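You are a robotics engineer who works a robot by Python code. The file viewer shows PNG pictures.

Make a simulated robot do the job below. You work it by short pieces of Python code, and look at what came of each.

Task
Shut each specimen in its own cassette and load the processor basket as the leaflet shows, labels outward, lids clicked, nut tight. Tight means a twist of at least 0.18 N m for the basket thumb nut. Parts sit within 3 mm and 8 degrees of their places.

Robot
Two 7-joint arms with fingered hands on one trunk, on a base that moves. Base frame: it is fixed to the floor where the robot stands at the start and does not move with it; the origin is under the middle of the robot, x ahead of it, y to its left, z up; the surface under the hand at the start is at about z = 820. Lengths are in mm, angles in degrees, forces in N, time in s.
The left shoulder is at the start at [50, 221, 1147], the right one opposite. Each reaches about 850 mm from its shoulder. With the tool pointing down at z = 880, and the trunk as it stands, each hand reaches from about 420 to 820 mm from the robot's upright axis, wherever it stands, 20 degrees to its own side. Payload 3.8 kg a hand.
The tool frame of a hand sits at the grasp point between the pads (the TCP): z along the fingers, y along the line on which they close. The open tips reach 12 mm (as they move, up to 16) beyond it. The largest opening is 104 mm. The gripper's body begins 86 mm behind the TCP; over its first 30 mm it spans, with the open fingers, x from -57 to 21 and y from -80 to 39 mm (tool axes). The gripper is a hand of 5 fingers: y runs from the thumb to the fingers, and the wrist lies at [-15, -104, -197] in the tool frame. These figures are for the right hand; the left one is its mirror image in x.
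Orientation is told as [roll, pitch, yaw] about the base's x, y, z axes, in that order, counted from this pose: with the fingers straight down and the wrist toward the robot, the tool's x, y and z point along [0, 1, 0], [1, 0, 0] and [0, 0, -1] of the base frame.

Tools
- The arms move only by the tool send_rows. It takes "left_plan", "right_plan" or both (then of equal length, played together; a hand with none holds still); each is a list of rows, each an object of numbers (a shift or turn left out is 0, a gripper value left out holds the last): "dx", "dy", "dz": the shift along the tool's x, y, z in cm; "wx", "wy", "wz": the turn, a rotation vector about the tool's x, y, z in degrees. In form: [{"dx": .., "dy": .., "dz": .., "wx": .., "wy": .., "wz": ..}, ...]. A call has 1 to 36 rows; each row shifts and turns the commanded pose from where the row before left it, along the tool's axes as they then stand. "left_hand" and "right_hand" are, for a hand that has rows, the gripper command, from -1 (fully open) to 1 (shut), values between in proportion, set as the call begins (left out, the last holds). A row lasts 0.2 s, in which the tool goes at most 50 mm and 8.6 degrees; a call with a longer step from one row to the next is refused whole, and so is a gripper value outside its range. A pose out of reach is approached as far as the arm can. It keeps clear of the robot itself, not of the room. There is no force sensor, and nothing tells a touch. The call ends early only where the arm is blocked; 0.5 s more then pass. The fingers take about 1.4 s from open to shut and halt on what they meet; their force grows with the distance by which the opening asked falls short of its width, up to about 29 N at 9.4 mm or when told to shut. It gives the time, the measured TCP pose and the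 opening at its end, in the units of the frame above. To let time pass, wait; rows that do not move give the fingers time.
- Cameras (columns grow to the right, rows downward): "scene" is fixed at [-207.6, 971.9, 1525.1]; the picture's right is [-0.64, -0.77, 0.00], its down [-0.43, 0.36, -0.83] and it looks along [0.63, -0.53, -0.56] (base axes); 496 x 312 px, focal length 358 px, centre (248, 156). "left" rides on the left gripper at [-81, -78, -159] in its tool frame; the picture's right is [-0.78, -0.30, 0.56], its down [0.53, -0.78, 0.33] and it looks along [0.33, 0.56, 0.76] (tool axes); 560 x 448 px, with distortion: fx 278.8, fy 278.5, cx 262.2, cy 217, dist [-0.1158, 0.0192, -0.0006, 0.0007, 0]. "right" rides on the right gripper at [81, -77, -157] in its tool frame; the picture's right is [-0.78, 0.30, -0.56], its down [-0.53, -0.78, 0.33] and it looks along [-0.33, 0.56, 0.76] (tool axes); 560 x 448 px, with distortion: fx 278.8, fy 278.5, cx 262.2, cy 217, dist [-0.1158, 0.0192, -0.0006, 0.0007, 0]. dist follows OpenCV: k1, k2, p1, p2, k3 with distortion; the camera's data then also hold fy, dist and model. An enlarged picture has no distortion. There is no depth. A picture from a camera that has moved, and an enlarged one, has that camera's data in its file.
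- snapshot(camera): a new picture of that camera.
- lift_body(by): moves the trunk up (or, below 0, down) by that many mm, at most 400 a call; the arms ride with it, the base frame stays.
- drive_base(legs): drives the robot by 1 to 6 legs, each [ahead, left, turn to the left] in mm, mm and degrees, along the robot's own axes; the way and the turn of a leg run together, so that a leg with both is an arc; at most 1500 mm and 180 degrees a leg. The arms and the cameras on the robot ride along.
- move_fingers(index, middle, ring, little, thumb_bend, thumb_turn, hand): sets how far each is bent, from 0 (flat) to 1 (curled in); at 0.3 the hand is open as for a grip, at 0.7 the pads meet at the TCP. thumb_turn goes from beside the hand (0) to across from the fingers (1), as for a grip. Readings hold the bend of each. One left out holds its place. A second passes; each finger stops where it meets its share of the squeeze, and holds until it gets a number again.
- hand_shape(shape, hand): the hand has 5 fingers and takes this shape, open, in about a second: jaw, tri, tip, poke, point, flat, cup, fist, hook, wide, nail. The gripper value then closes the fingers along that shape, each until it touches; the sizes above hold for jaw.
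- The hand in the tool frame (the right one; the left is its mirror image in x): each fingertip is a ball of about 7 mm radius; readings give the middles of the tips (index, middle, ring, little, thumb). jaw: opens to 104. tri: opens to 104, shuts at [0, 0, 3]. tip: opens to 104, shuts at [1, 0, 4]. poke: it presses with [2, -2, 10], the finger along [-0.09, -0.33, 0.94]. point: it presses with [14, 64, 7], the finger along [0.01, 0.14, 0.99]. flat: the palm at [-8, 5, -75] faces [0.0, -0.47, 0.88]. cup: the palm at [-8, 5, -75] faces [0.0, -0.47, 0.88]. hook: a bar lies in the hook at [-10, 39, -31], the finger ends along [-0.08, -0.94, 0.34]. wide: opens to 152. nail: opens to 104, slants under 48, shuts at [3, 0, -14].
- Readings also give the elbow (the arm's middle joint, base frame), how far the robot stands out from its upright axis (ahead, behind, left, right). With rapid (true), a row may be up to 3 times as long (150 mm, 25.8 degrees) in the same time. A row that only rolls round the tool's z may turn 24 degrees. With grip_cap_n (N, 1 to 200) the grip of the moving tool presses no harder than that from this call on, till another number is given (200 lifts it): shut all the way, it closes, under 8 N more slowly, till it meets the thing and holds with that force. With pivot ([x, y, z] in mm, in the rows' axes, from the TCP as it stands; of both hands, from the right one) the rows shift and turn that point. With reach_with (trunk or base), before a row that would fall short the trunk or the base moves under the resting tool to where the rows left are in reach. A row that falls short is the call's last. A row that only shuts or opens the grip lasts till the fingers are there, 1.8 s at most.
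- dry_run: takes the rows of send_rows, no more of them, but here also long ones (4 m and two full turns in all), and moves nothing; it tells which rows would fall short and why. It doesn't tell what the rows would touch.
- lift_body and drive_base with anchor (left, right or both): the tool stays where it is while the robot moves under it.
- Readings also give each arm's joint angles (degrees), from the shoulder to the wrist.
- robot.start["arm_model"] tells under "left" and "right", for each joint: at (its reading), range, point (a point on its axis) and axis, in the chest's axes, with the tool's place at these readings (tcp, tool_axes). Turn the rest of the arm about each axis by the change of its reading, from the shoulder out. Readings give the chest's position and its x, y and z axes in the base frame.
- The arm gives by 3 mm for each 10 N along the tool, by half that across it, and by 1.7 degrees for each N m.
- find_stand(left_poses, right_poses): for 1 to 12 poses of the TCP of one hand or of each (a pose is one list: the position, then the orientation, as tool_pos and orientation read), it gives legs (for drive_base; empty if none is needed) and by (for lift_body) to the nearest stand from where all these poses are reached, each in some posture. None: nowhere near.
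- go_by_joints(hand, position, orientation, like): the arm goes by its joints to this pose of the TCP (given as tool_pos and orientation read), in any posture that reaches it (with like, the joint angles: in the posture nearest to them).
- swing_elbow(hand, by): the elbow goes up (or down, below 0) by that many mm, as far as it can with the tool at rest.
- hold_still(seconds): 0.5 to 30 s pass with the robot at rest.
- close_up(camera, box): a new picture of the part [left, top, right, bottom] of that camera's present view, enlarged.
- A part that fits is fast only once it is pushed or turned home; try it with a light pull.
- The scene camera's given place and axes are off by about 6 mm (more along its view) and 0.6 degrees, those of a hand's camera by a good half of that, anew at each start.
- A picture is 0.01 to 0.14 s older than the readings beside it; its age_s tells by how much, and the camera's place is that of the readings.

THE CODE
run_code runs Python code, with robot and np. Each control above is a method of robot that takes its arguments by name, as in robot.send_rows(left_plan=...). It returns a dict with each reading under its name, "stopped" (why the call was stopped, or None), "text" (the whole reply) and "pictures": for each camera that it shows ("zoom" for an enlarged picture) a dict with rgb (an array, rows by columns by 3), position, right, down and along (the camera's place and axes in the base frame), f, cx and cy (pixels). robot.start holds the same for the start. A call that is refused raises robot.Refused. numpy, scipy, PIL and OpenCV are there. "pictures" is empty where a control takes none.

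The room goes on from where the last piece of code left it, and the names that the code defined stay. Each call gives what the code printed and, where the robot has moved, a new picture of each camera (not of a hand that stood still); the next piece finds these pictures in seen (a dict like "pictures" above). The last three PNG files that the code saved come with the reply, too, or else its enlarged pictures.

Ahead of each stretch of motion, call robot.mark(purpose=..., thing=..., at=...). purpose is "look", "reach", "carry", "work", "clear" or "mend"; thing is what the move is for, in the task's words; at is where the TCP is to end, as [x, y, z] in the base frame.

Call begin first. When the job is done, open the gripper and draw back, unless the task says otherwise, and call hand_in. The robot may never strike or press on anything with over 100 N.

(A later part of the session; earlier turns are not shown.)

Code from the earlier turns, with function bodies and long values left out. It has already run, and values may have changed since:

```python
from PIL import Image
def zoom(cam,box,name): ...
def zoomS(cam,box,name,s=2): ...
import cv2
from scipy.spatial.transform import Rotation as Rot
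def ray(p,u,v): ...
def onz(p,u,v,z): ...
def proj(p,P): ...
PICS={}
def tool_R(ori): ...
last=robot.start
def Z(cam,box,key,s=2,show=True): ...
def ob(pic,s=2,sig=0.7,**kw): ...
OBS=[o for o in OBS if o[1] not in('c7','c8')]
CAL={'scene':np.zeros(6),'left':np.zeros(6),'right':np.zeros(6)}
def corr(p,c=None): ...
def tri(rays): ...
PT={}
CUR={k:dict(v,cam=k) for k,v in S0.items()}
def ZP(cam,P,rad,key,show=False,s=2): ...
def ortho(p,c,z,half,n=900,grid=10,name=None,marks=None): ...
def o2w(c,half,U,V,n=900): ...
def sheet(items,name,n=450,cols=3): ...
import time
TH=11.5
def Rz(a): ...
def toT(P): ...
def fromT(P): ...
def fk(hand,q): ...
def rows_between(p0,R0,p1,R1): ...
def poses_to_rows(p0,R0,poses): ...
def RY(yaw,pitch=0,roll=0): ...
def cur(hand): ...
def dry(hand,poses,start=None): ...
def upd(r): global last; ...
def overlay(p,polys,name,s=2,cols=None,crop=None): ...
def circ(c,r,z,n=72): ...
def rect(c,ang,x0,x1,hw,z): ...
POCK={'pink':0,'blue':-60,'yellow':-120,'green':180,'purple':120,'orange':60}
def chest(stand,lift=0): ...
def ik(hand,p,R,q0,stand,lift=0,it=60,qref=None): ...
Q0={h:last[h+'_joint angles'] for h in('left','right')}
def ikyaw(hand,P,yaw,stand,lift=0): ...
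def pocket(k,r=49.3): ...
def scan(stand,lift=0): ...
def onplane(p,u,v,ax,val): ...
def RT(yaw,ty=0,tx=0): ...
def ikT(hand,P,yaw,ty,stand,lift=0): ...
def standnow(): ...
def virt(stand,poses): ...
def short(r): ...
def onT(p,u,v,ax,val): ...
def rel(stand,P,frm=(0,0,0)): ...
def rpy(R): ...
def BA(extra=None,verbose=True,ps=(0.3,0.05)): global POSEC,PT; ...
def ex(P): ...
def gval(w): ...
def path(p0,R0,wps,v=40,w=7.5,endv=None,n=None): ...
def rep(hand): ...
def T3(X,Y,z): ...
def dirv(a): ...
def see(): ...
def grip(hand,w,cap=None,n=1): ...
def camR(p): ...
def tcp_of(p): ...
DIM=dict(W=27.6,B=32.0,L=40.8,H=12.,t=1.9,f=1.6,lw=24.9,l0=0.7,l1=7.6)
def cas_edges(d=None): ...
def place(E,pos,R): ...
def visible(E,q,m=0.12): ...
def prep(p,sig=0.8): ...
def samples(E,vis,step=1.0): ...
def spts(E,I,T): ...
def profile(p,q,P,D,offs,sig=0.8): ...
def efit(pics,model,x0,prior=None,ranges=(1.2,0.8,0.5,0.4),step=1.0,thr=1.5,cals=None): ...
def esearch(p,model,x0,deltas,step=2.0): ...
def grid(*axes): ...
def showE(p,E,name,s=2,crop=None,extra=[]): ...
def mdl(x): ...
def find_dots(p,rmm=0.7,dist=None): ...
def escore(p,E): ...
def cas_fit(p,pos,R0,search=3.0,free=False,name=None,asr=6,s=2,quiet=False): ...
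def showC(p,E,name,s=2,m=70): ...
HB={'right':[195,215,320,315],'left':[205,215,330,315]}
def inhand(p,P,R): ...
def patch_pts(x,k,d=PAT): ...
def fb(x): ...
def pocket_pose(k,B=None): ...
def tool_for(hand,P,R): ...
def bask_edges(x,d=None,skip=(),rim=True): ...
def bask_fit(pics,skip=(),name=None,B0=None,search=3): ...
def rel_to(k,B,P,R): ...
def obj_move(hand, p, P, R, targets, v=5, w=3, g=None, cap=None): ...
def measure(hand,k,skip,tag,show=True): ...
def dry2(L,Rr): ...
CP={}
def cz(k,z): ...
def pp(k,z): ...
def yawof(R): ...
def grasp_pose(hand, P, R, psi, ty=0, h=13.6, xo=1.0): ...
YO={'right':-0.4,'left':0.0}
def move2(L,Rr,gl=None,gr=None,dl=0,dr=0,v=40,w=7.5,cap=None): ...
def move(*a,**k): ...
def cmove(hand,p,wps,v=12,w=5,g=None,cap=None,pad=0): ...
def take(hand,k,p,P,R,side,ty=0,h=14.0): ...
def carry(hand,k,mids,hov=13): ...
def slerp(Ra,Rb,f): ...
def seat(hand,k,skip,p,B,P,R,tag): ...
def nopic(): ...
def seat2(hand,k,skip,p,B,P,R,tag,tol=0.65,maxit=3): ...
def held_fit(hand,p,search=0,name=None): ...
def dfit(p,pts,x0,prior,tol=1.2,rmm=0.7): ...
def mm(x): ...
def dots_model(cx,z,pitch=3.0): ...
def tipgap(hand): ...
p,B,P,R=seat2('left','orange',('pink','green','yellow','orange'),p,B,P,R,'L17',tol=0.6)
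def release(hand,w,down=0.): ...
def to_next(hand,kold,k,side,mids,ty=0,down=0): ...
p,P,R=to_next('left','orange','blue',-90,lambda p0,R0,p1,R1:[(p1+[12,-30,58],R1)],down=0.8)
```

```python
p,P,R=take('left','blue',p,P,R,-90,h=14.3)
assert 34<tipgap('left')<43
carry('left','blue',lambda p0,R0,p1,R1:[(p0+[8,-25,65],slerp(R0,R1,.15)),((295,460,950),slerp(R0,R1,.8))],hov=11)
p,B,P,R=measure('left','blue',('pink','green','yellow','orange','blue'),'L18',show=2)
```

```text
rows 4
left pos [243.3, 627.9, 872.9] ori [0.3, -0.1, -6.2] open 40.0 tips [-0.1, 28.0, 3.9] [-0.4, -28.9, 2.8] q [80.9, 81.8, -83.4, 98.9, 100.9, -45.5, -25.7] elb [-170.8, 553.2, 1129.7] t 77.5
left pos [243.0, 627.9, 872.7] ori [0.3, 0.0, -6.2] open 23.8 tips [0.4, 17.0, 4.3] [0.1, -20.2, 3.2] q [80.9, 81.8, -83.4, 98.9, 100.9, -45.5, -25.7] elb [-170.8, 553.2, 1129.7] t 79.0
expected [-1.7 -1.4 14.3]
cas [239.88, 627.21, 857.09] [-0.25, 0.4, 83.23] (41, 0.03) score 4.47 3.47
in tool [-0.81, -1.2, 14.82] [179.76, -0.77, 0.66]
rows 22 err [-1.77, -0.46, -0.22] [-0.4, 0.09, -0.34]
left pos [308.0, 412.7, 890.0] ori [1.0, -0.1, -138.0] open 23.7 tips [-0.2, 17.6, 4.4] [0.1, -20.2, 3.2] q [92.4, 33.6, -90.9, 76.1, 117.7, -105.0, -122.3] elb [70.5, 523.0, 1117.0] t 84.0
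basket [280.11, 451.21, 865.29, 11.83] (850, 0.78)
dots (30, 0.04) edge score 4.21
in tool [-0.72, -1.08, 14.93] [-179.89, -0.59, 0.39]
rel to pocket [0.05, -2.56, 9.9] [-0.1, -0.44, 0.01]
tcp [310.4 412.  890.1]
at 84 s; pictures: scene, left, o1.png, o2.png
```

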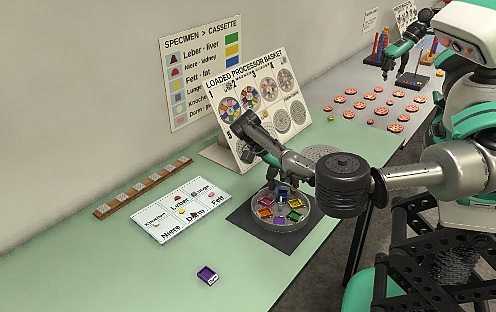

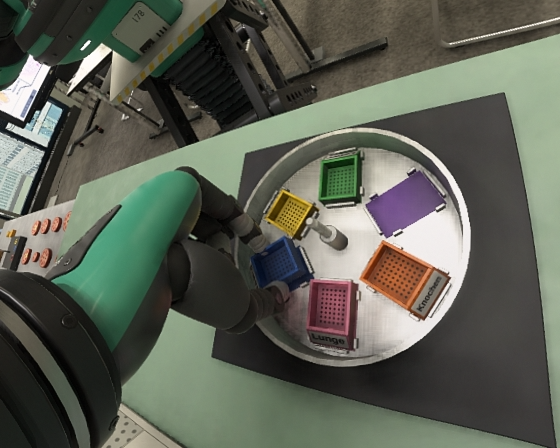

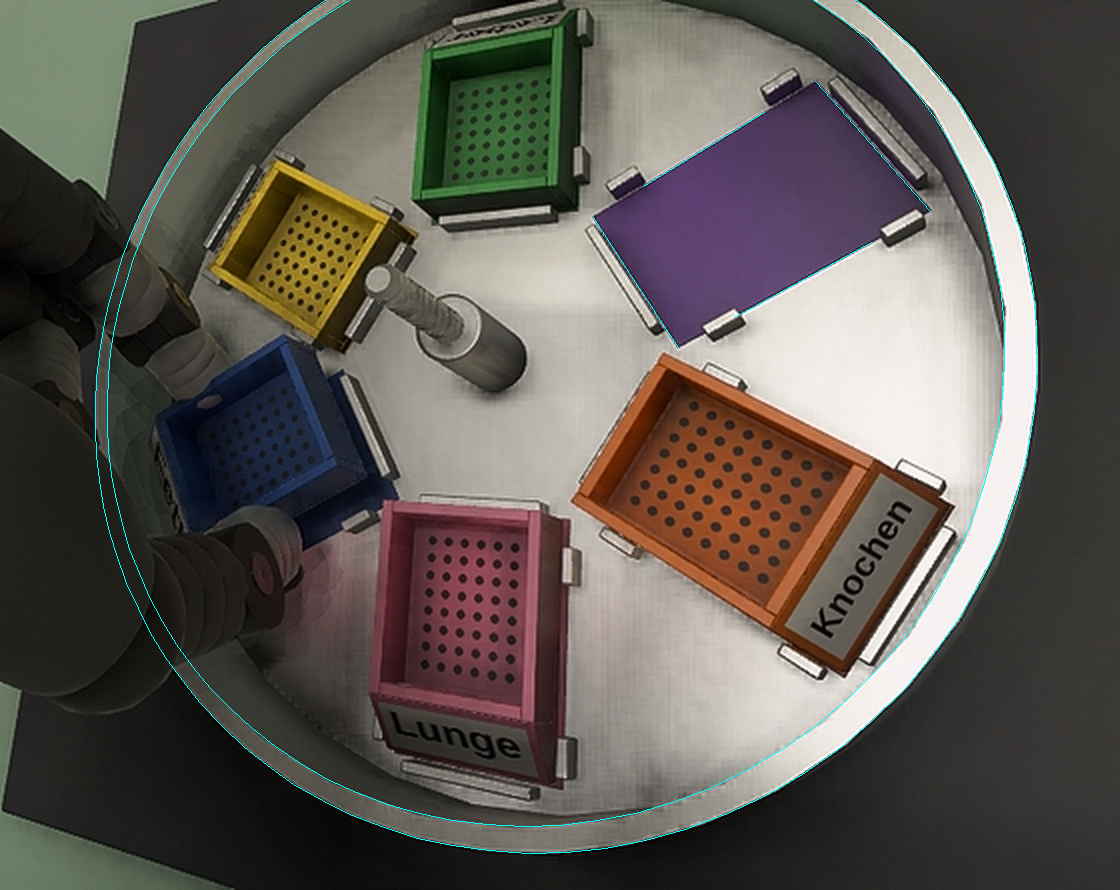

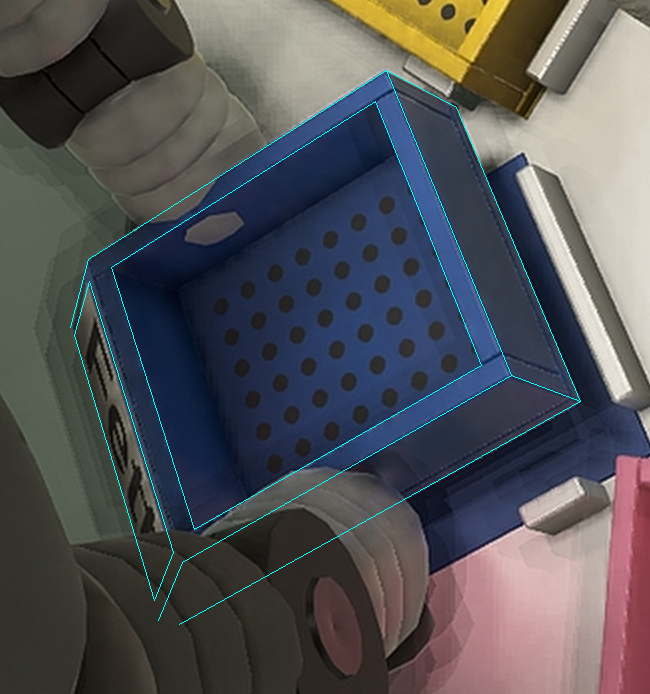

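```python
SEAT={}
def seat_fit(hand,k,B,search=0,quiet=True):
    pg=ZP(hand,pocket_pose(k,B)[0]+[0,0,4],24,'tmp'); Pp,Rp=pocket_pose(k,B)
    Rf=lambda y:Rp@Rz(y[3])@Rot.from_euler('xy',y[4:6],degrees=True).as_matrix()
    y,i=dfit(pg,lambda y:dots_model(-4.5,1.5)@Rf(y).T+y[:3],[*Pp,0,0,0],[5]*6,tol=1.4)
    print(k,i,end=' '); rel_to(k,B,y[:3],Rf(y)); return Rp.T@(y[:3]-Pp),y[3],i
for k in('pink','green','yellow','orange'): SEAT[k]=seat_fit('left',k,B)
p,B,P,R=seat2('left','blue',('pink','green','yellow','orange','blue'),p,B,P,R,'L19',tol=0.6)
```

```text
pink (48, 0.03) rel to pocket [-0.16, -0.76, -0.34] [-0.25, 0.01, 0.04]
green (34, 0.04) rel to pocket [0.2, -0.34, 0.01] [0.17, 0.16, -0.33]
yellow (42, 0.02) rel to pocket [0.03, 0.55, -0.25] [0.09, -0.1, 0.09]
orange (46, 0.03) rel to pocket [0.21, 0.03, -0.22] [-0.09, 0.06, 0.44]
rows 3
left pos [311.8, 413.9, 886.1] ori [0.3, 0.3, -138.0] open 23.7 tips [-0.2, 17.6, 4.4] [0.1, -20.2, 3.2] q [92.2, 33.0, -91.1, 75.4, 116.9, -105.0, -122.5] elb [72.2, 517.4, 1116.2] t 85.0
basket [278.54, 450.66, 865.82, 11.68] (805, 0.7614906832298136)
dots (35, 0.06) edge score 4.09
in tool [-0.78, -1.13, 14.81] [-179.92, -0.64, 0.41]
rel to pocket [-0.51, 0.22, 5.97] [0.27, 0.17, -0.0]
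tcp [310.4 413.4 886.6]
rows 4
left pos [309.5, 414.8, 880.2] ori [0.6, -0.2, -138.0] open 23.7 tips [-0.2, 17.6, 4.4] [-2.2, -20.4, 2.6] q [91.5, 32.6, -91.1, 74.4, 116.8, -104.9, -123.1] elb [74.3, 515.9, 1117.1] t 86.1
basket [279.0, 451.18, 863.59, 11.67] (787, 0.7636594663278272)
dots (31, 0.04) edge score 3.98
in tool [-1.14, -0.87, 14.86] [-179.7, -0.53, -0.81]
rel to pocket [-0.17, 0.15, 0.18] [0.0, 0.06, 1.26]
tcp [311.6 413.6 878.6]
at 86 s; pictures: scene, left, o2.png
```

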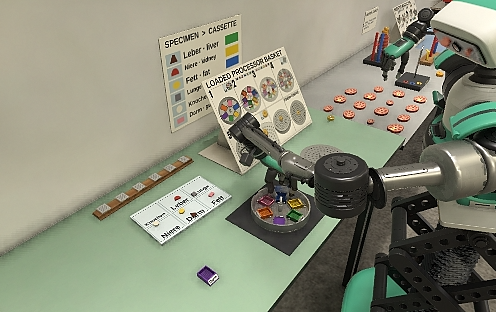

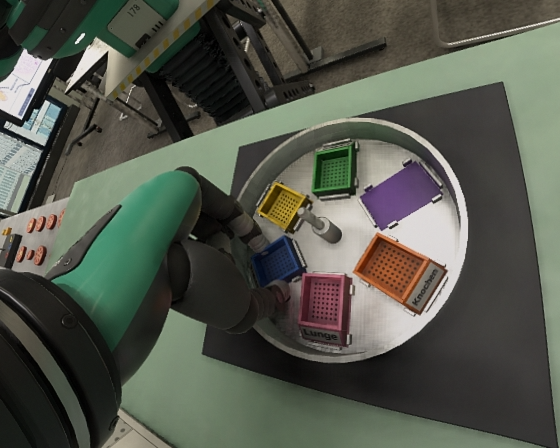

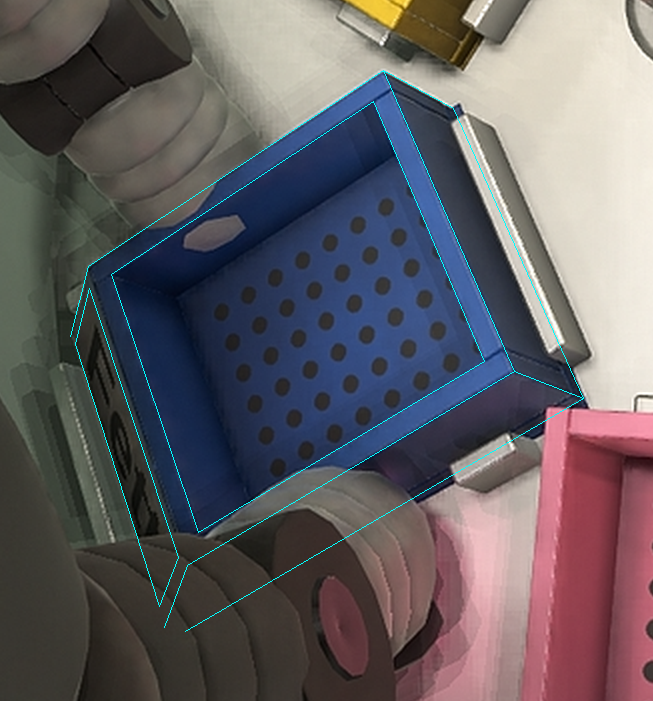

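```python
gp,gR=grasp_pose('left',*CP['purple'],yawof(CP['purple'][1])+90,10)
d=dry('left',[(pp('blue',940),RT(-138)),(gp+[0,0,70],gR),(gp,gR),(gp+[0,0,70],gR),(pp('purple',940),RT(-138.3,10)),(pp('purple',879),RT(-138.3,10))]); print(short(d))
if 'every row' in d['text']:
    p,P,R=to_next('left','blue','purple',90,lambda p0,R0,p1,R1:[((285,500,948),RT(-118,4)),(p1+[10,-35,58],R1)],ty=10)
```

```text
every row is in reach
left pos [309.6, 414.7, 880.0] ori [0.6, -0.2, -138.0] open 42.2 tips [-0.3, 28.5, 4.6] [0.3, -26.7, 3.4] q [91.4, 32.5, -91.1, 74.4, 116.7, -104.9, -123.1] elb [74.3, 515.9, 1117.1] t 87.6
rows 14 err [1.08, -1.15, -0.36] [0.13, -0.18, -0.02]
left pos [233.2, 713.6, 894.1] ori [10.2, 0.1, -80.3] open 42.9 tips [0.1, 28.5, 4.2] [0.4, -29.1, 3.5] q [90.7, 50.1, -85.5, 33.1, 123.5, -100.6, -128.6] elb [-7.5, 554.6, 1118.8] t 90.8
cas [233.24, 717.82, 857.01] [0.01, -0.0, -170.21] (29, 0.06) score 4.82 3.76
at 91 s; pictures: scene, left, o1.png
```

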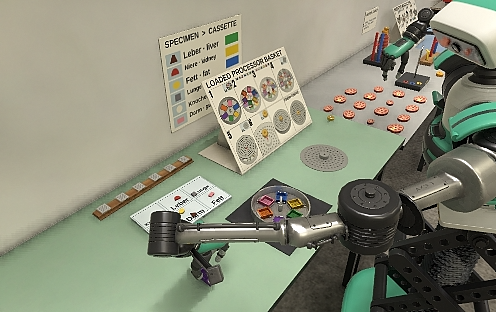

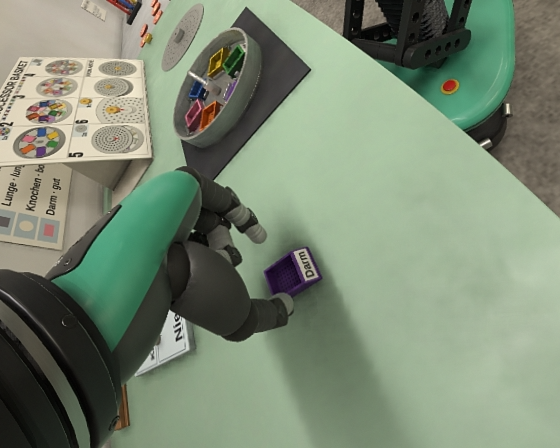

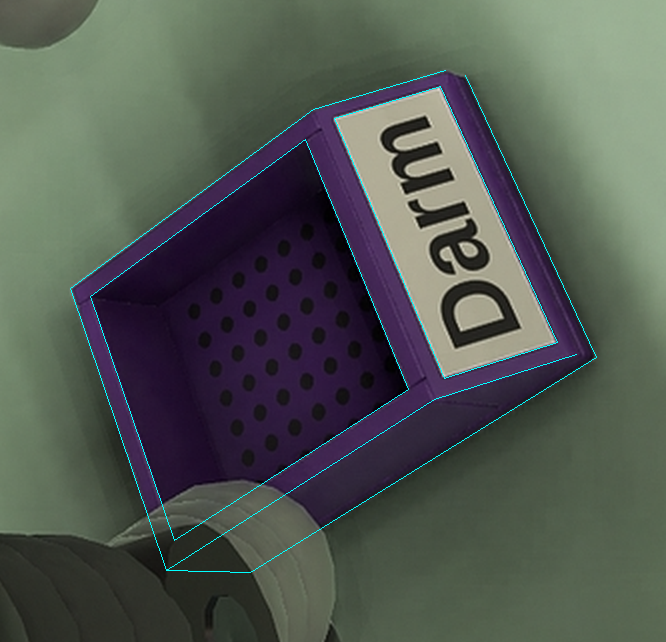

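```python
SEAT['blue']=(np.array([-.17,.15,0]),1.26,None)
def seated_pose(k,B):
    Pp,Rp=pocket_pose(k,B); t=SEAT[k][0].copy(); t[2]=0; return Pp+Rp@t,Rp@Rz(SEAT[k][1])
_be=bask_edges
LAND=set(SEAT)
def bask_edges(x,d=None,skip=(),rim=True):
    E=_be(x,d,skip,rim); C=cas_edges(); top=[e for e in C if e[0][2]==DIM['H'] and e[1][2]==DIM['H']]
    for k in LAND: E+=place(top,*seated_pose(k,np.array(x)))
    return E
ALL=tuple(POCK)
p,P,R=take('left','purple',p,P,R,90,ty=10,h=14.3)
assert 34<tipgap('left')<43
carry('left','purple',lambda p0,R0,p1,R1:[(p0+[2,-30,65],slerp(R0,R1,.15)),((243,540,948),slerp(R0,R1,.85))],hov=11)
p,B,P,R=measure('left','purple',ALL,'L20',show=2)
```

```text
rows 4
left pos [234.4, 716.4, 872.1] ori [10.2, 0.2, -80.3] open 42.9 tips [0.1, 28.5, 4.2] [0.4, -29.1, 3.5] q [88.4, 47.2, -85.0, 27.7, 122.9, -100.2, -132.0] elb [5.0, 553.1, 1111.5] t 91.9
left pos [232.8, 715.7, 872.8] ori [10.0, 0.2, -80.2] open 24.4 tips [-0.8, 17.6, 2.6] [0.0, -19.8, 2.9] q [88.4, 47.2, -84.9, 28.0, 122.9, -100.0, -131.5] elb [5.9, 551.5, 1108.3] t 93.6
expected [-1.5 -1.4 14.3]
cas [235.28, 718.17, 856.94] [0.05, -0.03, -170.76] (28, 0.04) score 4.59 3.64
in tool [-1.92, -1.33, 14.82] [-179.87, 10.01, -179.21]
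rows 13 err [-0.57, -0.65, -0.73] [-0.04, 0.36, 0.44]
left pos [243.3, 486.4, 889.6] ori [9.8, -0.3, -137.1] open 22.4 tips [-0.3, 17.7, 3.8] [-1.3, -21.0, 3.0] q [89.2, 52.3, -87.5, 84.3, 118.1, -104.9, -134.8] elb [-19.5, 556.5, 1118.6] t 96.8
basket [279.55, 449.58, 863.98, 11.92] (1688, 0.7292654028436019)
dots (17, 0.05) edge score 4.73
in tool [-1.85, -1.19, 15.44] [179.35, 9.58, 179.13]
rel to pocket [-0.2, 1.85, 9.44] [-0.0, 0.17, 1.98]
tcp [244.4 484.4 889. ]
at 97 s; pictures: scene, left, o1.png, o2.png
```

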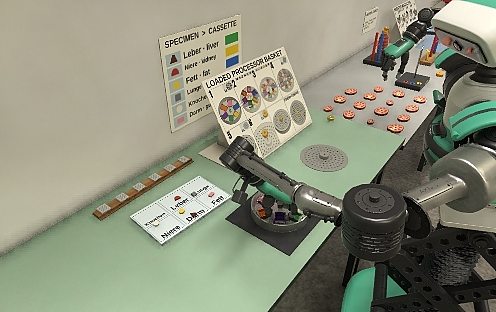

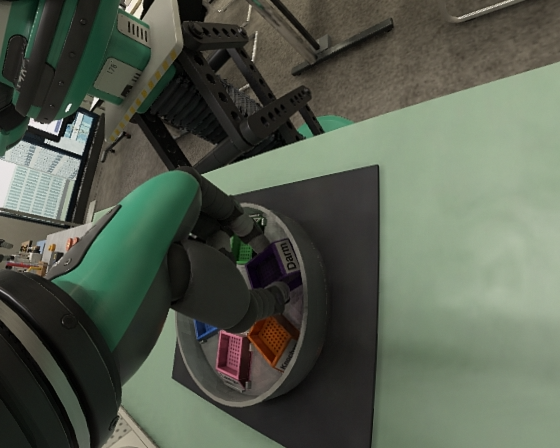

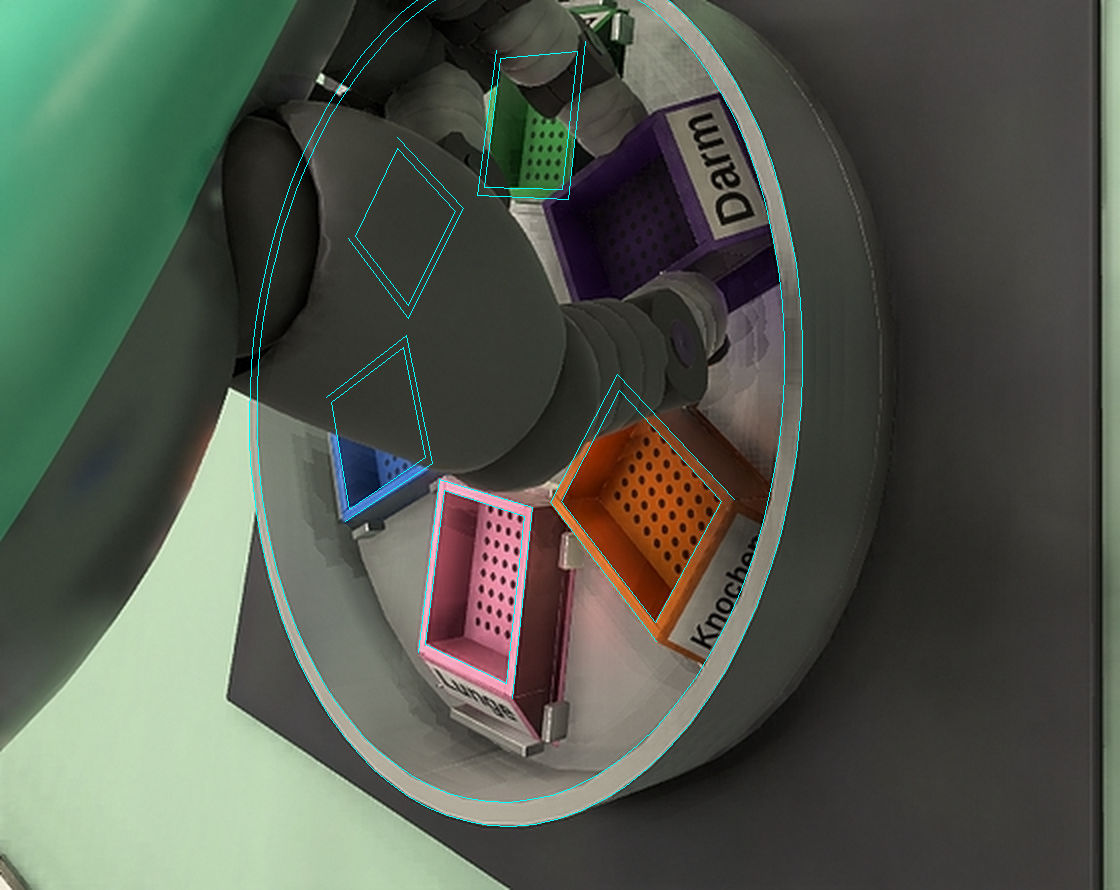

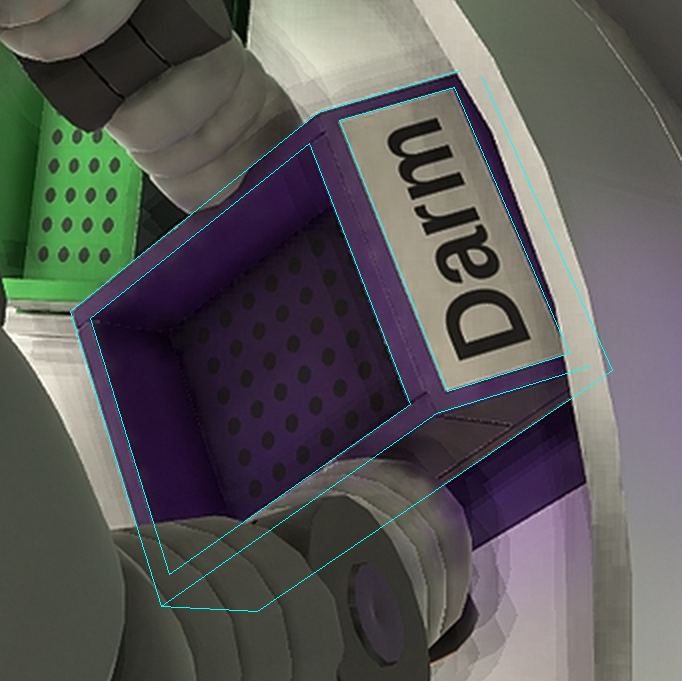

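```python
p,B,P,R=seat2('left','purple',ALL,p,B,P,R,'L21',tol=0.6)
```

```text
rows 2
left pos [245.8, 489.7, 886.6] ori [9.9, -0.3, -139.3] open 22.4 tips [-0.3, 17.7, 3.8] [-1.3, -21.0, 3.0] q [88.9, 51.0, -87.7, 82.7, 117.2, -105.9, -137.3] elb [-12.6, 555.1, 1116.6] t 97.5
basket [279.5, 450.3, 864.73, 11.65] (1602, 0.7521847690387016)
dots (18, 0.04) edge score 3.9
in tool [-1.72, -1.12, 15.57] [179.18, 9.79, 179.13]
rel to pocket [-0.16, -1.76, 5.15] [-0.25, 0.06, -0.06]
tcp [247.1 487.9 885.5]
rows 1
left pos [245.2, 489.0, 885.3] ori [9.8, -0.2, -139.4] open 22.2 tips [-0.3, 17.7, 3.8] [-1.3, -21.0, 3.0] q [88.9, 51.3, -87.7, 83.1, 117.1, -105.8, -137.1] elb [-14.8, 555.9, 1117.9] t 98.1
basket [280.11, 451.18, 864.16, 11.8] (1582, 0.7408343868520859)
dots (21, 0.05) edge score 4.0
in tool [-1.7, -1.13, 15.57] [179.42, 9.59, 179.45]
rel to pocket [0.11, -0.5, 5.0] [-0.11, 0.22, -0.5]
tcp [246.4 488.1 884.8]
rows 4
left pos [245.2, 487.4, 880.6] ori [9.4, -0.3, -138.9] open 22.3 tips [-0.3, 17.7, 3.8] [-1.3, -21.0, 3.0] q [88.4, 51.0, -87.8, 83.0, 116.8, -105.3, -136.6] elb [-13.3, 556.6, 1115.8] t 99.2
basket [280.08, 449.5, 864.55, 11.77] (1607, 0.7442439327940261)
dots (20, 0.06) edge score 3.59
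in tool [-1.65, -1.13, 15.46] [179.37, 9.25, 179.42]
rel to pocket [-0.35, 0.11, 0.16] [-0.07, 0.15, 0.02]
tcp [246.3 485.6 880.2]
at 99 s; pictures: scene, left, o2.png
```

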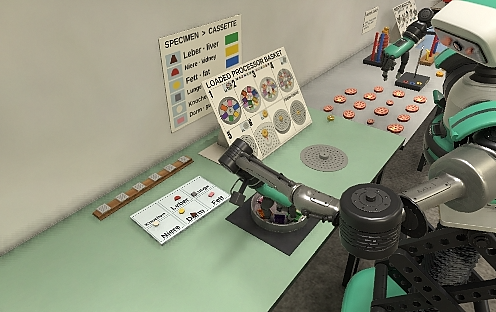

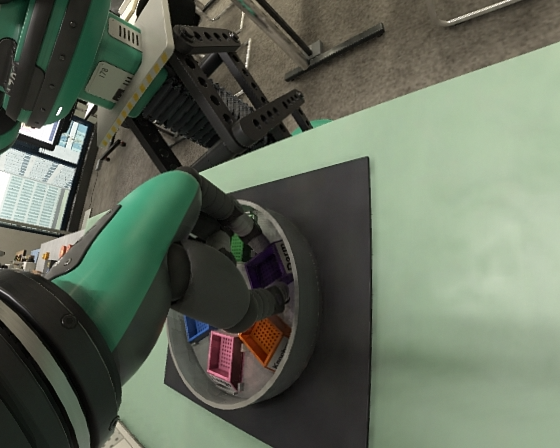

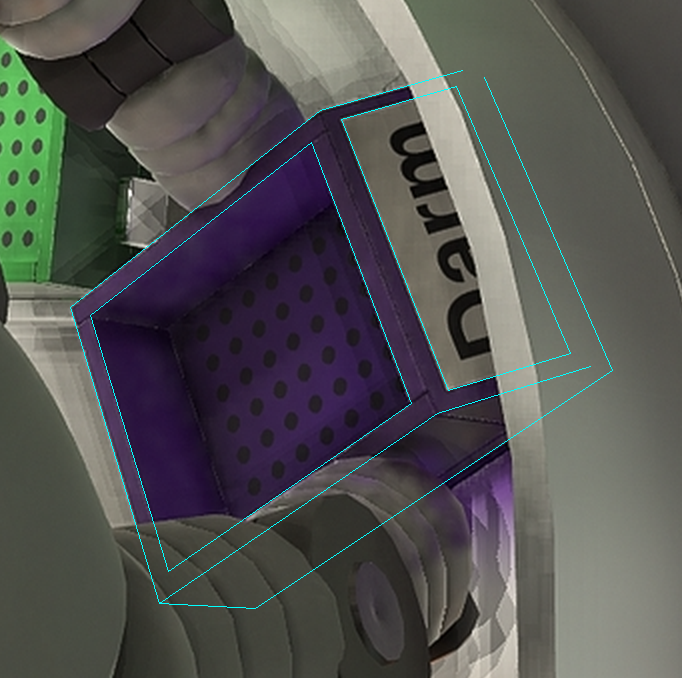

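```python
BV={'L11b':[277.32,451.37,863.87,11.74],'L12ab':[276.96,451.12,864.71,11.77],'L13a0b':[276.33,451.33,864.57,11.73],'L13bb':[277.52,451.98,863.93,11.78],
'L14b':[275.88,451.82,864.0,11.82],'L15a0b':[276.88,451.78,863.49,11.66],'L15bb':[276.96,451.48,864.38,11.6],'L16b':[277.79,452.39,864.0,11.56],'L17a0b':[276.6,452.8,863.29,11.64],'L17bb':[276.44,453.15,864.39,11.63],
'L18b':[280.11,451.21,865.29,11.83],'L19a0b':[278.54,450.66,865.82,11.68],'L19bb':[279.0,451.18,863.59,11.67],'L20b':[279.55,449.58,863.98,11.92],'L21a0b':[279.5,450.3,864.73,11.65],'L21a1b':[280.11,451.18,864.16,11.8],'L21bb':[280.08,449.5,864.55,11.77],
'R7b':[277.85,452.22,864.8,11.84],'R8b':[277.18,451.62,864.91,11.83],'R9b':[277.72,451.36,864.79,11.82],'L2bask':[277.88,451.07,864.4,11.74],'Sb2':[277.68,450.8,864.4,11.62]}
for k,b in BV.items():
    for i in range(4):
        Pw=np.array(b[:3])+dirv(b[3]+90*i)*76+[0,0,21.9]; uv=proj(corr(PICS[k]),Pw)[0]; OBS.append((k,'rim%d'%i,uv[0],uv[1],0.6))
ex0=ex
def ex(P):
    z=np.array([P['rim%d'%i][2] for i in range(4)]); return ex0(P)+list((z-z.mean())/0.1)
CAL_old={k:v.copy() for k,v in CAL.items()}
import io,contextlib
t=time.time(); buf=io.StringIO()
with contextlib.redirect_stdout(buf): BA(ex,ps=(0.6,0.08))
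print('\n'.join(buf.getvalue().split('\n')[:4])); print(time.time()-t)
print(np.std(np.array(list(POSEC.values())),0).round(2).tolist())
rim=np.array([PT['rim%d'%i] for i in range(4)]); print(rim.mean(0),np.linalg.norm(rim[0]-rim[2]),np.linalg.norm(rim[1]-rim[3]),np.degrees(np.arctan2(*(rim[0]-rim[2])[1::-1])))
for k in('pkA','orA','b1','b7','post','nut','mat4','blue_il'): print(k,PT[k],end='; ')
```

```text
rms 0.45746068935427786
scene [-3.39, 1.44, 1.1, 0.21, 0.28, 0.24] +- [0.98, 1.49, 1.44, 0.07, 0.05, 0.06]
left [-0.55, -1.2, -4.38, -0.56, -0.01, 0.01] +- [0.63, 0.39, 0.81, 0.06, 0.05, 0.05]
right [0.67, -2.56, -10.7, 0.02, 0.01, 0.18] +- [0.7, 0.53, 0.85, 0.06, 0.07, 0.06]
38.38829445838928
[0.39, 0.45, 0.44, 0.03, 0.02, 0.04]
[277.8 450.7 890.4] 151.91345032894043 151.9151373595039 11.648713910546466
pkA [506.2 -17.3 872.2]; orA [418.6 363.5 872.3]; b1 [534.9 530.4 870.6]; b7 [393.4 668.3 870.7]; post [277.9 450.8 917.2]; nut [519.5 -62.1 874.5]; mat4 [397.5 363.4 862.4]; blue_il [307.2 439.2 868.4];
at 99 s; pictures: none, as the robot has not moved
```

```python
def recal(p,P,R,old=CAL_old):
    a=corr(p,old[p['cam']]); b=corr(p); M=camR(b)@camR(a).T; return b['position']+M@(P-a['position']),M@R
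for nm,p_,P_,R_ in [('purple L',p,P,R),('green R',PICS['R6g'],np.array([618.82,-30.43,857.15])+Rz(-164.47)@[0,-.5,-.36],Rz(-164.47)),('pink L',PICS['hold_pink'],np.array([485.99,-0.72,856.42])+Rz(99.19)@[0,-.5,-.36],Rz(99.19))]:
    a=recal(p_,P_,R_); print(nm,a[0],inhand(p_,*a)[0])
for k,tips in [('L10p',[[0.0,28.3,4.3],[0.2,-29.5,3.4]]),('R3f',[[0.0,27.9,4.4],[0.4,-29.3,3.4]])]:
    tp,tR=tcp_of(PICS[k]); print(k,[proj(corr(PICS[k]),tp+tR@np.array(t))[0]*2 for t in tips])
BK=np.array([277.8,450.7,868.5,11.65]); ZT=860.4; ZB=870.6
SP0={'kidney':(493.5,638),'lung':(478,596),'gut':(443,560),'fat':(439,657),'liver':(408,641),'bone':(440.5,731)}
items=[(PICS['L2board'],c,ZB+5,15) for c in SP0.values()]; sheet(items,'o1.png',n=400)
items=[(PICS['Sspec'],c,ZB+5,15) for c in SP0.values()]; sheet(items,'o2.png',n=400)
```

```text
purple L [246.  485.8 868.8] [-2.2  0.1 11.2]
green R [619.  -30.6 860.3] [ 2.2 -0.4 10.4]
pink L [487.6  -0.3 860.3] [-1.3  0.5 10.6]
L10p [array([486.8, 188.2]), array([702.2, 812.5])]
R3f [array([499.1, 244.7]), array([349.6, 672.6])]
at 99 s; pictures: o1.png, o2.png
```

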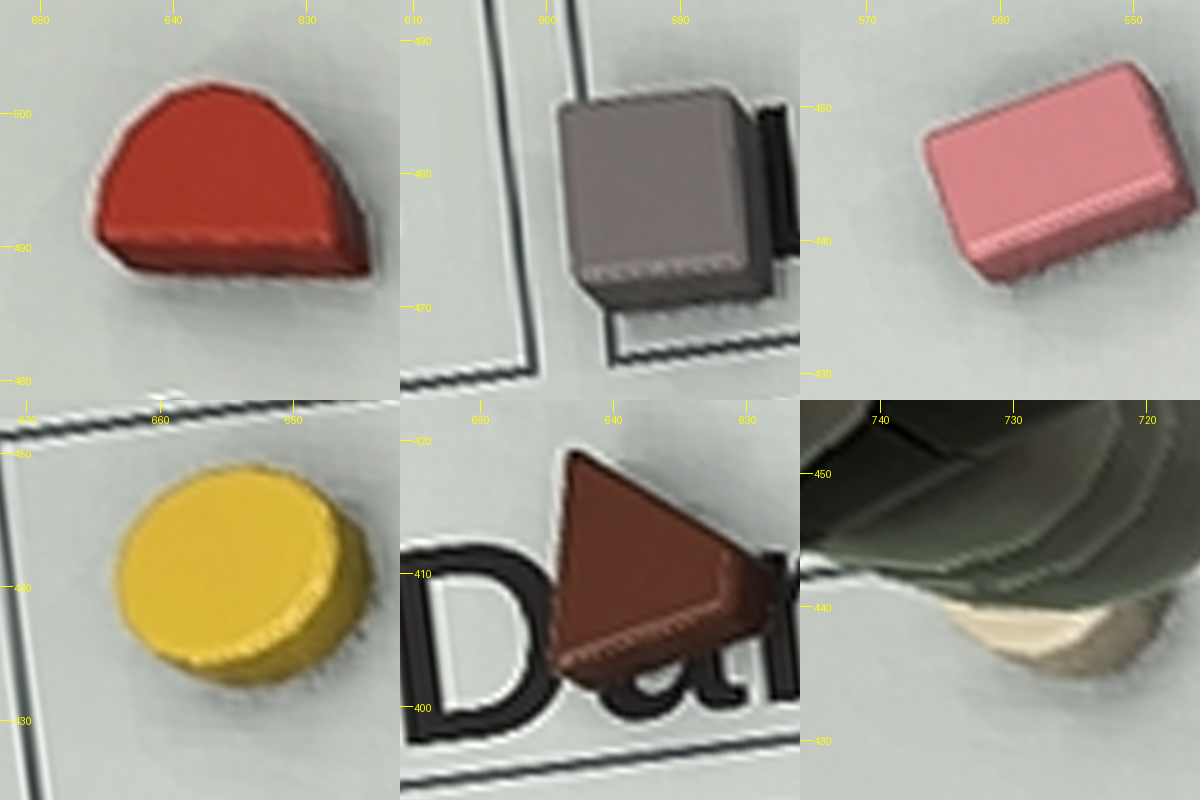

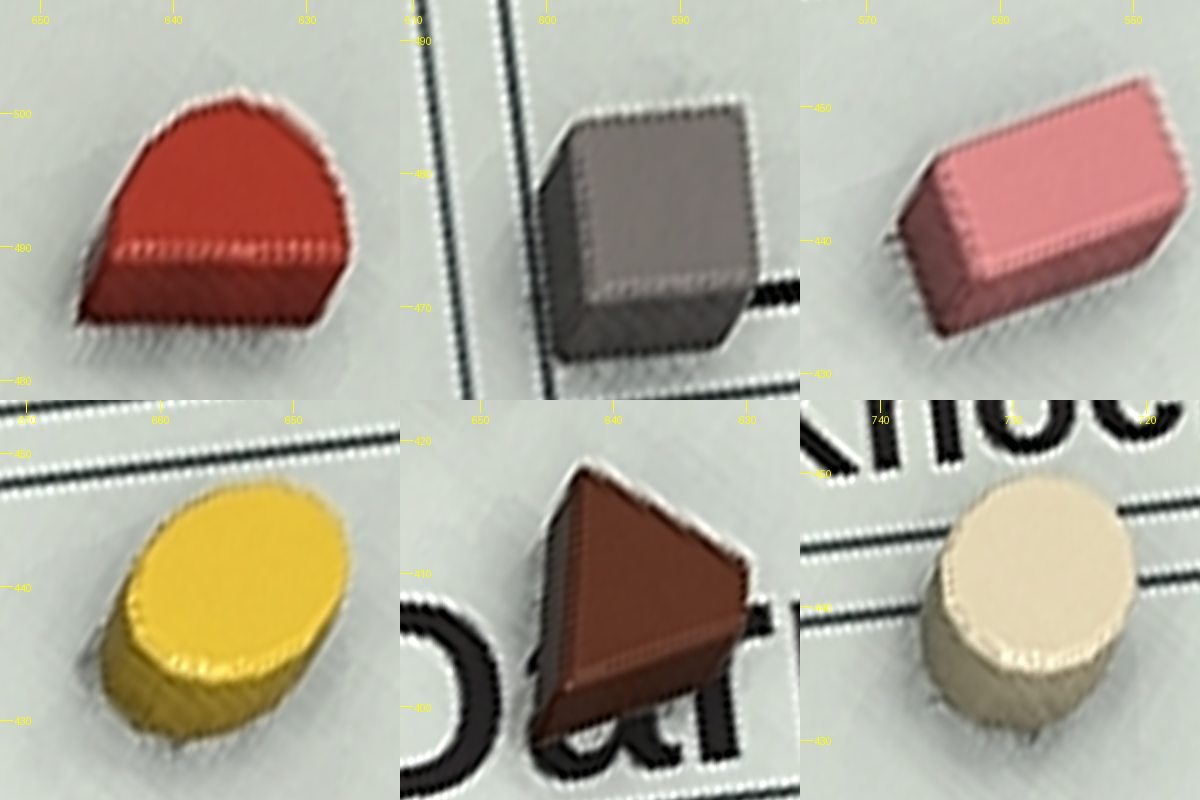

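```python
upd(robot.snapshot(camera='right'))
O=PT['lfL']; ux=(PT['lfR']-PT['lfL']); W_=np.linalg.norm(ux); ux/=W_
top=onT(corr(PICS['S0d']),478/2,345/2,1,toT(O)[1]+8); uy=top-O; uy-=ux*(uy@ux); H_=np.linalg.norm(uy); uy/=H_; print(W_,H_,uy)
def leaf(p,a,b,half,name,n=900):
    j,i=np.meshgrid(np.arange(n)+.5,np.arange(n)+.5); res=2*half/n
    P=O+(a-half+j*res).reshape(-1,1)*ux+(b+half-i*res).reshape(-1,1)*uy
    uv=proj(corr(p),P).reshape(n,n,2).astype(np.float32)-.5
    Image.fromarray(cv2.remap(p['rgb'],uv[...,0],uv[...,1],cv2.INTER_CUBIC)).save(name)
for nm,a in(('o1.png',W_*5/8),('o2.png',W_*7/8)):
    c=O+a*ux+185*uy; p_=ZP('right',c,30,'tmp'); leaf(p_,a,185,55,nm)
```

```text
401.3498591996202 292.9285759519117 [0.5 0.1 0.9]
at 99 s; pictures: o1.png, o2.png
```

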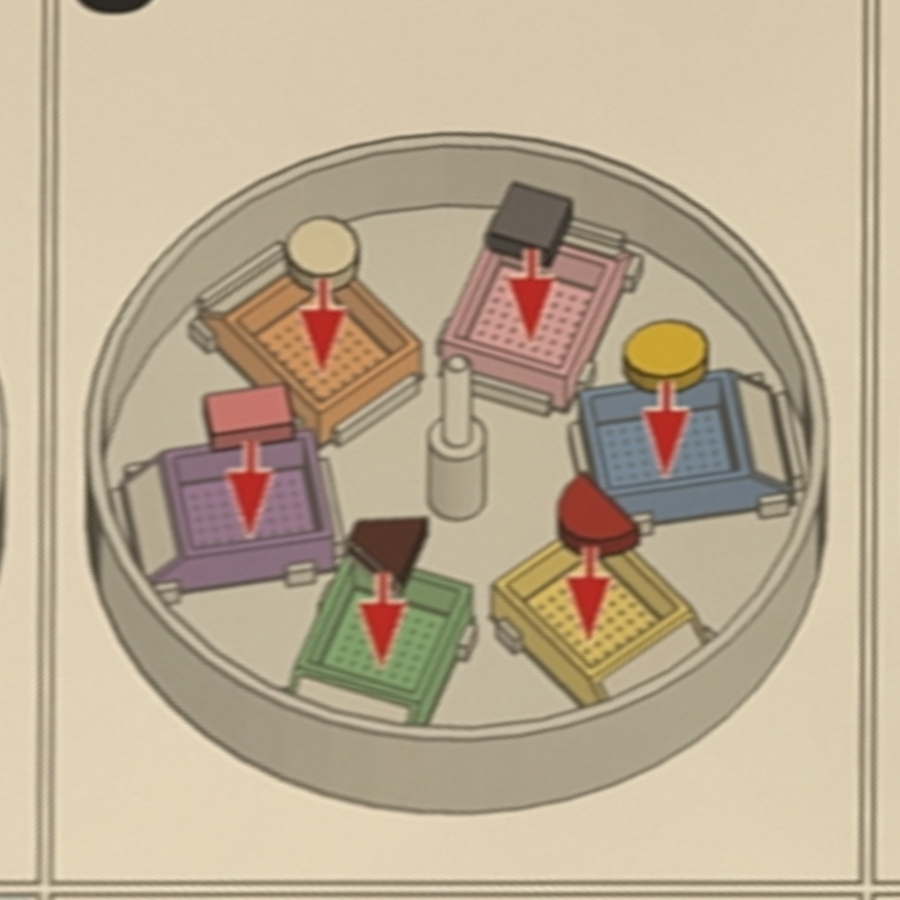

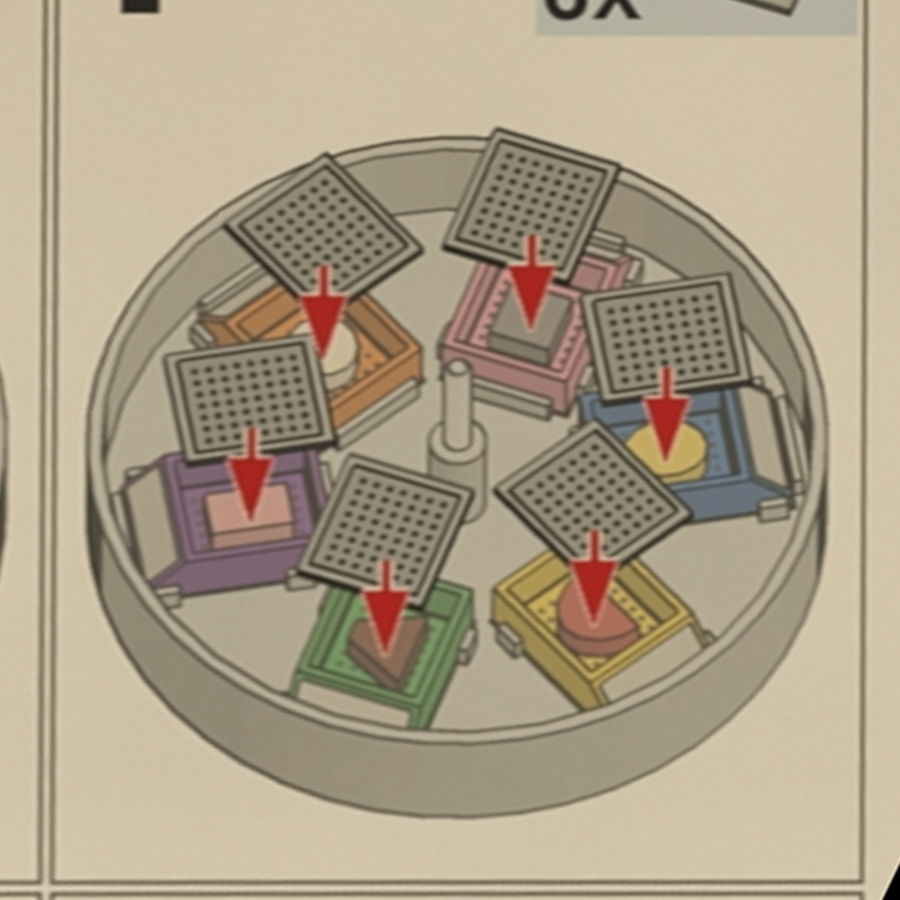

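```python
ob('L2lids') if False else None
LIDS=[]
for i,c in enumerate([(583,808),(594,751),(606,694),(618,637),(629,580),(641,524)]):
    LIDS.append(np.array([c[0]-5,c[1]+4,876.]))
def cav(k,B=None): Pp,Rp=pocket_pose(k,B); return Pp-Rp[:,0]*4.5
tasks=[('left','kid',(*SP0['kidney'],881),-180.5,0),('left','kid',(*cav('yellow')[:2],892),-18.35,0),('left','kid2',(*SP0['kidney'],881),-0.5,0),('left','kid2',(*cav('yellow')[:2],892),161.65,0),
('left','liv',(*SP0['liver'],881),85,0),('left','liv',(*cav('green')[:2],892),-78.35,0),
('left','gut',(*SP0['gut'],881),19,0),('left','gut',(*cav('purple')[:2],892),41.65,0),('left','gut2',(*cav('purple')[:2],892),-138.35,0),
('left','fat',(*SP0['fat'],881),25,0),('left','fat',(*cav('blue')[:2],892),41.65,0),('left','fat2',(*cav('blue')[:2],892),-138.35,0),
('left','lung',(*SP0['lung'],881),-85,0),('left','lung',(*cav('pink')[:2],892),-78.35,0),('left','bone',(*SP0['bone'],881),-30,0),('left','bone',(*cav('orange')[:2],892),-18.35,0),
('left','lid0',LIDS[0],-78.35,15),('left','lid5',LIDS[5],-78.35,15)]+[('left','L'+k,(*cav(k)[:2],887),y,15) for k,y in[('pink',-78.35),('blue',-138.35),('yellow',-18.35),('green',-78.35),('purple',-138.35),('orange',-18.35)]]+[
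('right','cover',(369,158,880),0,0),('right','nut',(519.5,-62,875),-20,0),('right','post',(278,451,920),0,0),('right','post',(278,451,920),90,0),('right','post',(278,451,920),150,0)]
Q0['right']=np.array([75,50,-55,115,66,-102,50.]); Q0['left']=np.array([69.2,48.7,-26.8,114.9,56.7,-107.7,38.])
def scan2(X,Y,h,lift=0):
    st=(*fromT((X,Y)),h+TH); out=[]
    for hand,n,P_,y,ty in tasks:
        q_,e,pts,m=ikT(hand,P_,y,ty,st,lift); out.append('%s:%s'%(n,('X%d'%e if e>2 else '%d/%d'%(m,q_[3]))))
    print((X,Y,h,lift),' '.join(out))
t=time.time()
for a in[(-10,450,-20),(-10,520,-20),(-10,450,-30),(-10,530,-30),(-10,600,-35),(-10,600,-45),(-10,380,-25)]: scan2(*a)
print(time.time()-t)
```

```text
(-10, 450, -20, 0) kid:X3 kid:5/138 kid2:35/108 kid2:X150 liv:15/105 liv:4/139 gut:27/116 gut:8/135 gut2:26/117 fat:23/120 fat:19/116 fat2:31/98 lung:35/81 lung:20/123 bone:34/109 bone:X3 lid0:34/41 lid5:39/41 Lpink:11/132 Lblue:34/109 Lyellow:11/132 Lgreen:X19 Lpurple:17/126 Lorange:2/141 cover:23/120 nut:53/61 post:19/124 post:32/111 post:26/84
(-10, 520, -20, 0) kid:X16 kid:17/126 kid2:36/103 kid2:X177 liv:16/96 liv:13/130 gut:28/107 gut:14/121 gut2:33/108 fat:27/114 fat:22/101 fat2:31/86 lung:36/78 lung:28/115 bone:33/110 bone:9/134 lid0:39/49 lid5:15/17 Lpink:19/124 Lblue:36/99 Lyellow:25/118 Lgreen:6/137 Lpurple:24/119 Lorange:13/130 cover:30/113 nut:33/35 post:13/130 post:31/112 post:24/87
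(-10, 450, -30, 0) kid:8/52 kid:X13 kid2:27/116 kid2:X179 liv:11/115 liv:X18 gut:19/124 gut:1/142 gut2:17/126 fat:16/127 fat:15/124 fat2:32/108 lung:40/91 lung:12/131 bone:28/115 bone:X49 lid0:38/54 lid5:49/60 Lpink:3/140 Lblue:25/118 Lyellow:4/139 Lgreen:X64 Lpurple:9/134 Lorange:X29 cover:32/111 nut:40/42 post:26/117 post:37/102 post:20/71
(-10, 530, -30, 0) kid:7/38 kid:12/131 kid2:31/112 kid2:X178 liv:12/105 liv:6/137 gut:26/115 gut:9/127 gut2:27/116 fat:21/122 fat:19/107 fat2:33/95 lung:40/88 lung:20/123 bone:26/117 bone:3/140 lid0:43/62 lid5:47/49 Lpink:12/131 Lblue:36/107 Lyellow:20/123 Lgreen:0/143 Lpurple:17/126 Lorange:8/135 cover:41/102 nut:X27 post:20/123 post:37/102 post:22/74
(-10, 600, -35, 0) kid:6/30 kid:22/121 kid2:34/109 kid2:X210 liv:9/99 liv:14/129 gut:26/108 gut:12/115 gut2:33/110 fat:25/118 fat:21/94 fat2:33/87 lung:42/87 lung:26/117 bone:23/120 bone:11/132 lid0:49/70 lid5:42/44 Lpink:19/124 Lblue:39/100 Lyellow:25/112 Lgreen:9/134 Lpurple:22/121 Lorange:17/126 cover:50/86 nut:X98 post:22/121 post:35/94 post:18/67
(-10, 600, -45, 0) kid:11/53 kid:14/129 kid2:26/117 kid2:X198 liv:5/108 liv:6/137 gut:23/117 gut:6/123 gut2:24/119 fat:17/126 fat:16/104 fat2:34/98 lung:47/96 lung:18/125 bone:17/126 bone:3/140 lid0:34/77 lid5:53/61 Lpink:11/132 Lblue:33/110 Lyellow:23/120 Lgreen:1/142 Lpurple:14/129 Lorange:9/134 cover:48/73 nut:X140 post:30/113 post:34/83 post:10/49
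(-10, 380, -25, 0) kid:5/49 kid:X58 kid2:30/113 kid2:X196 liv:12/116 liv:X30 gut:17/126 gut:X37 gut2:16/127 fat:17/126 fat:10/133 fat2:31/112 lung:36/87 lung:11/132 bone:36/107 bone:X67 lid0:30/33 lid5:46/57 Lpink:1/142 Lblue:22/121 Lyellow:X28 Lgreen:X82 Lpurple:9/134 Lorange:X65 cover:23/120 nut:48/70 post:20/112 post:32/102 post:17/71
18.608591318130493
at 99 s; pictures: none, as the robot has not moved
```

```python
q=corr(CUR['left'])
for n,uv in dict(tfoot1=(288,76),tfoot2=(385,25),chair=(448,20),chair2=(510,2),edge=(560,48)).items(): P_=onz(q,*uv,0); print(n,P_,toT(P_))
q=corr(PICS['218_zoom']) if '218_zoom' in PICS else None
ST2=(*fromT((-10,522)),TH-23)
def sp(k,z): return (*SP0[k],z)
def cv(k,z): return (*cav(k)[:2],z)
seq=[]
for s_,y1,k,y2 in [('gut',19,'purple',41.65),('fat',25,'blue',41.65),('liver',85,'green',-78.35),('lung',-85,'pink',-78.35),('bone',-30,'orange',-18.35),('kidney',-0.5,'yellow',-198.35)]:
    seq+=[(sp(s_,881),RT(y1)),((370,520,950),RT((y1+y2)/2)),(cv(k,892),RT(y2))]
pre=[((246,487,950),RT(-139,10)),((300,470,980),RT(-40)),((367,457,980),RT(60))]
print(short(dry('left',pre+virt(ST2,seq[:9]))))
print(short(dry('left',pre+virt(ST2,seq[9:]))))
seq=[(LIDS[0],RT(-78.35,15)),(cv('green',887),RT(-78.35,15)),(LIDS[5],RT(-78.35,15)),(cv('orange',887),RT(-18.35,15)),(cv('purple',887),RT(-138.35,15))]
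print(short(dry('left',pre+virt(ST2,seq))))
print(short(dry('right',virt(ST2,[((369,158,980),RT(0)),((369,158,880),RT(0)),((519.5,-62,875),RT(-25))]))))
```

```text
tfoot1 [-799.7 -484.5    0. ] [-880.3 -315.3]
tfoot2 [-917.6   90.2    0. ] [-881.2  271.3]
chair [-828.   368.1    0. ] [-738.   525.8]
chair2 [-824.2  576.9    0. ] [-692.7  729.6]
edge [-576.6  709.8    0. ] [-423.5  810.5]
every row is in reach
every row is in reach
every row is in reach
every row is in reach
at 99 s; pictures: scene
```

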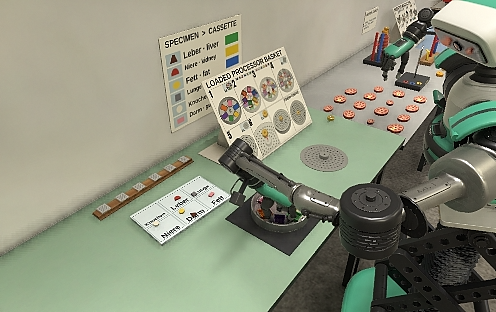

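```python
SEAT['purple']=(np.array([-.35,.11,0]),0.0,None); LAND=set(SEAT)
p0,R0=cur('left'); robot.mark(purpose='clear',thing='purple cassette',at=[float(a) for a in p0+[0,0,60]])
release('left',36); assert tipgap('left')>45
p0,R0=cur('left')
robot.mark(purpose='reach',thing='lung specimen',at=[478.,593.,881.])
move('left',[(p0+[0,0,22],R0,15),(p0+[0,0,60],R0),((367,511,965),RT(-44))],g=gval(30))
see(); p=ZP('left',BK[:3]+[0,0,10],62,'L22b',show=True); B=bask_fit([p],skip=ALL)
for k in POCK: SEAT[k]=seat_fit('left',k,B)
```

```text
left pos [245.2, 487.3, 880.5] ori [9.3, -0.3, -138.9] open 39.2 tips [-0.1, 25.8, 3.3] [0.4, -27.2, 2.8] q [88.4, 51.1, -87.8, 83.0, 116.8, -105.3, -136.6] elb [-13.3, 556.6, 1115.8] t 100.7
rows 17 err [-0.8, -0.1, -0.9] [-0.21, -0.07, -0.2]
left pos [366.2, 510.9, 964.1] ori [-0.1, -0.2, -44.2] open 29.5 tips [0.3, 22.2, 3.4] [-0.4, -22.5, 2.9] q [98.9, 53.7, -89.0, 82.0, 118.3, -66.6, -50.8] elb [-26.9, 557.8, 1151.5] t 104.6
basket [276.77, 448.98, 869.44, 11.73] (1923, 0.6952678107124285)
pink (48, 0.03) rel to pocket [-0.17, -0.73, -0.1] [0.22, -0.12, -0.03]
blue (46, 0.04) rel to pocket [0.16, 0.55, 0.32] [0.12, 0.06, -0.05]
yellow (49, 0.03) rel to pocket [-0.18, 0.53, 0.05] [-0.06, 0.2, -0.03]
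green (28, 0.03) rel to pocket [0.17, -0.41, -0.06] [-0.06, -0.07, -0.5]
purple (34, 0.03) rel to pocket [-0.49, 0.29, 0.14] [-0.06, -0.48, -0.04]
orange (44, 0.04) rel to pocket [0.3, -0.01, 0.06] [0.25, -0.05, 0.33]
at 105 s; pictures: scene, left, L22b.png
```

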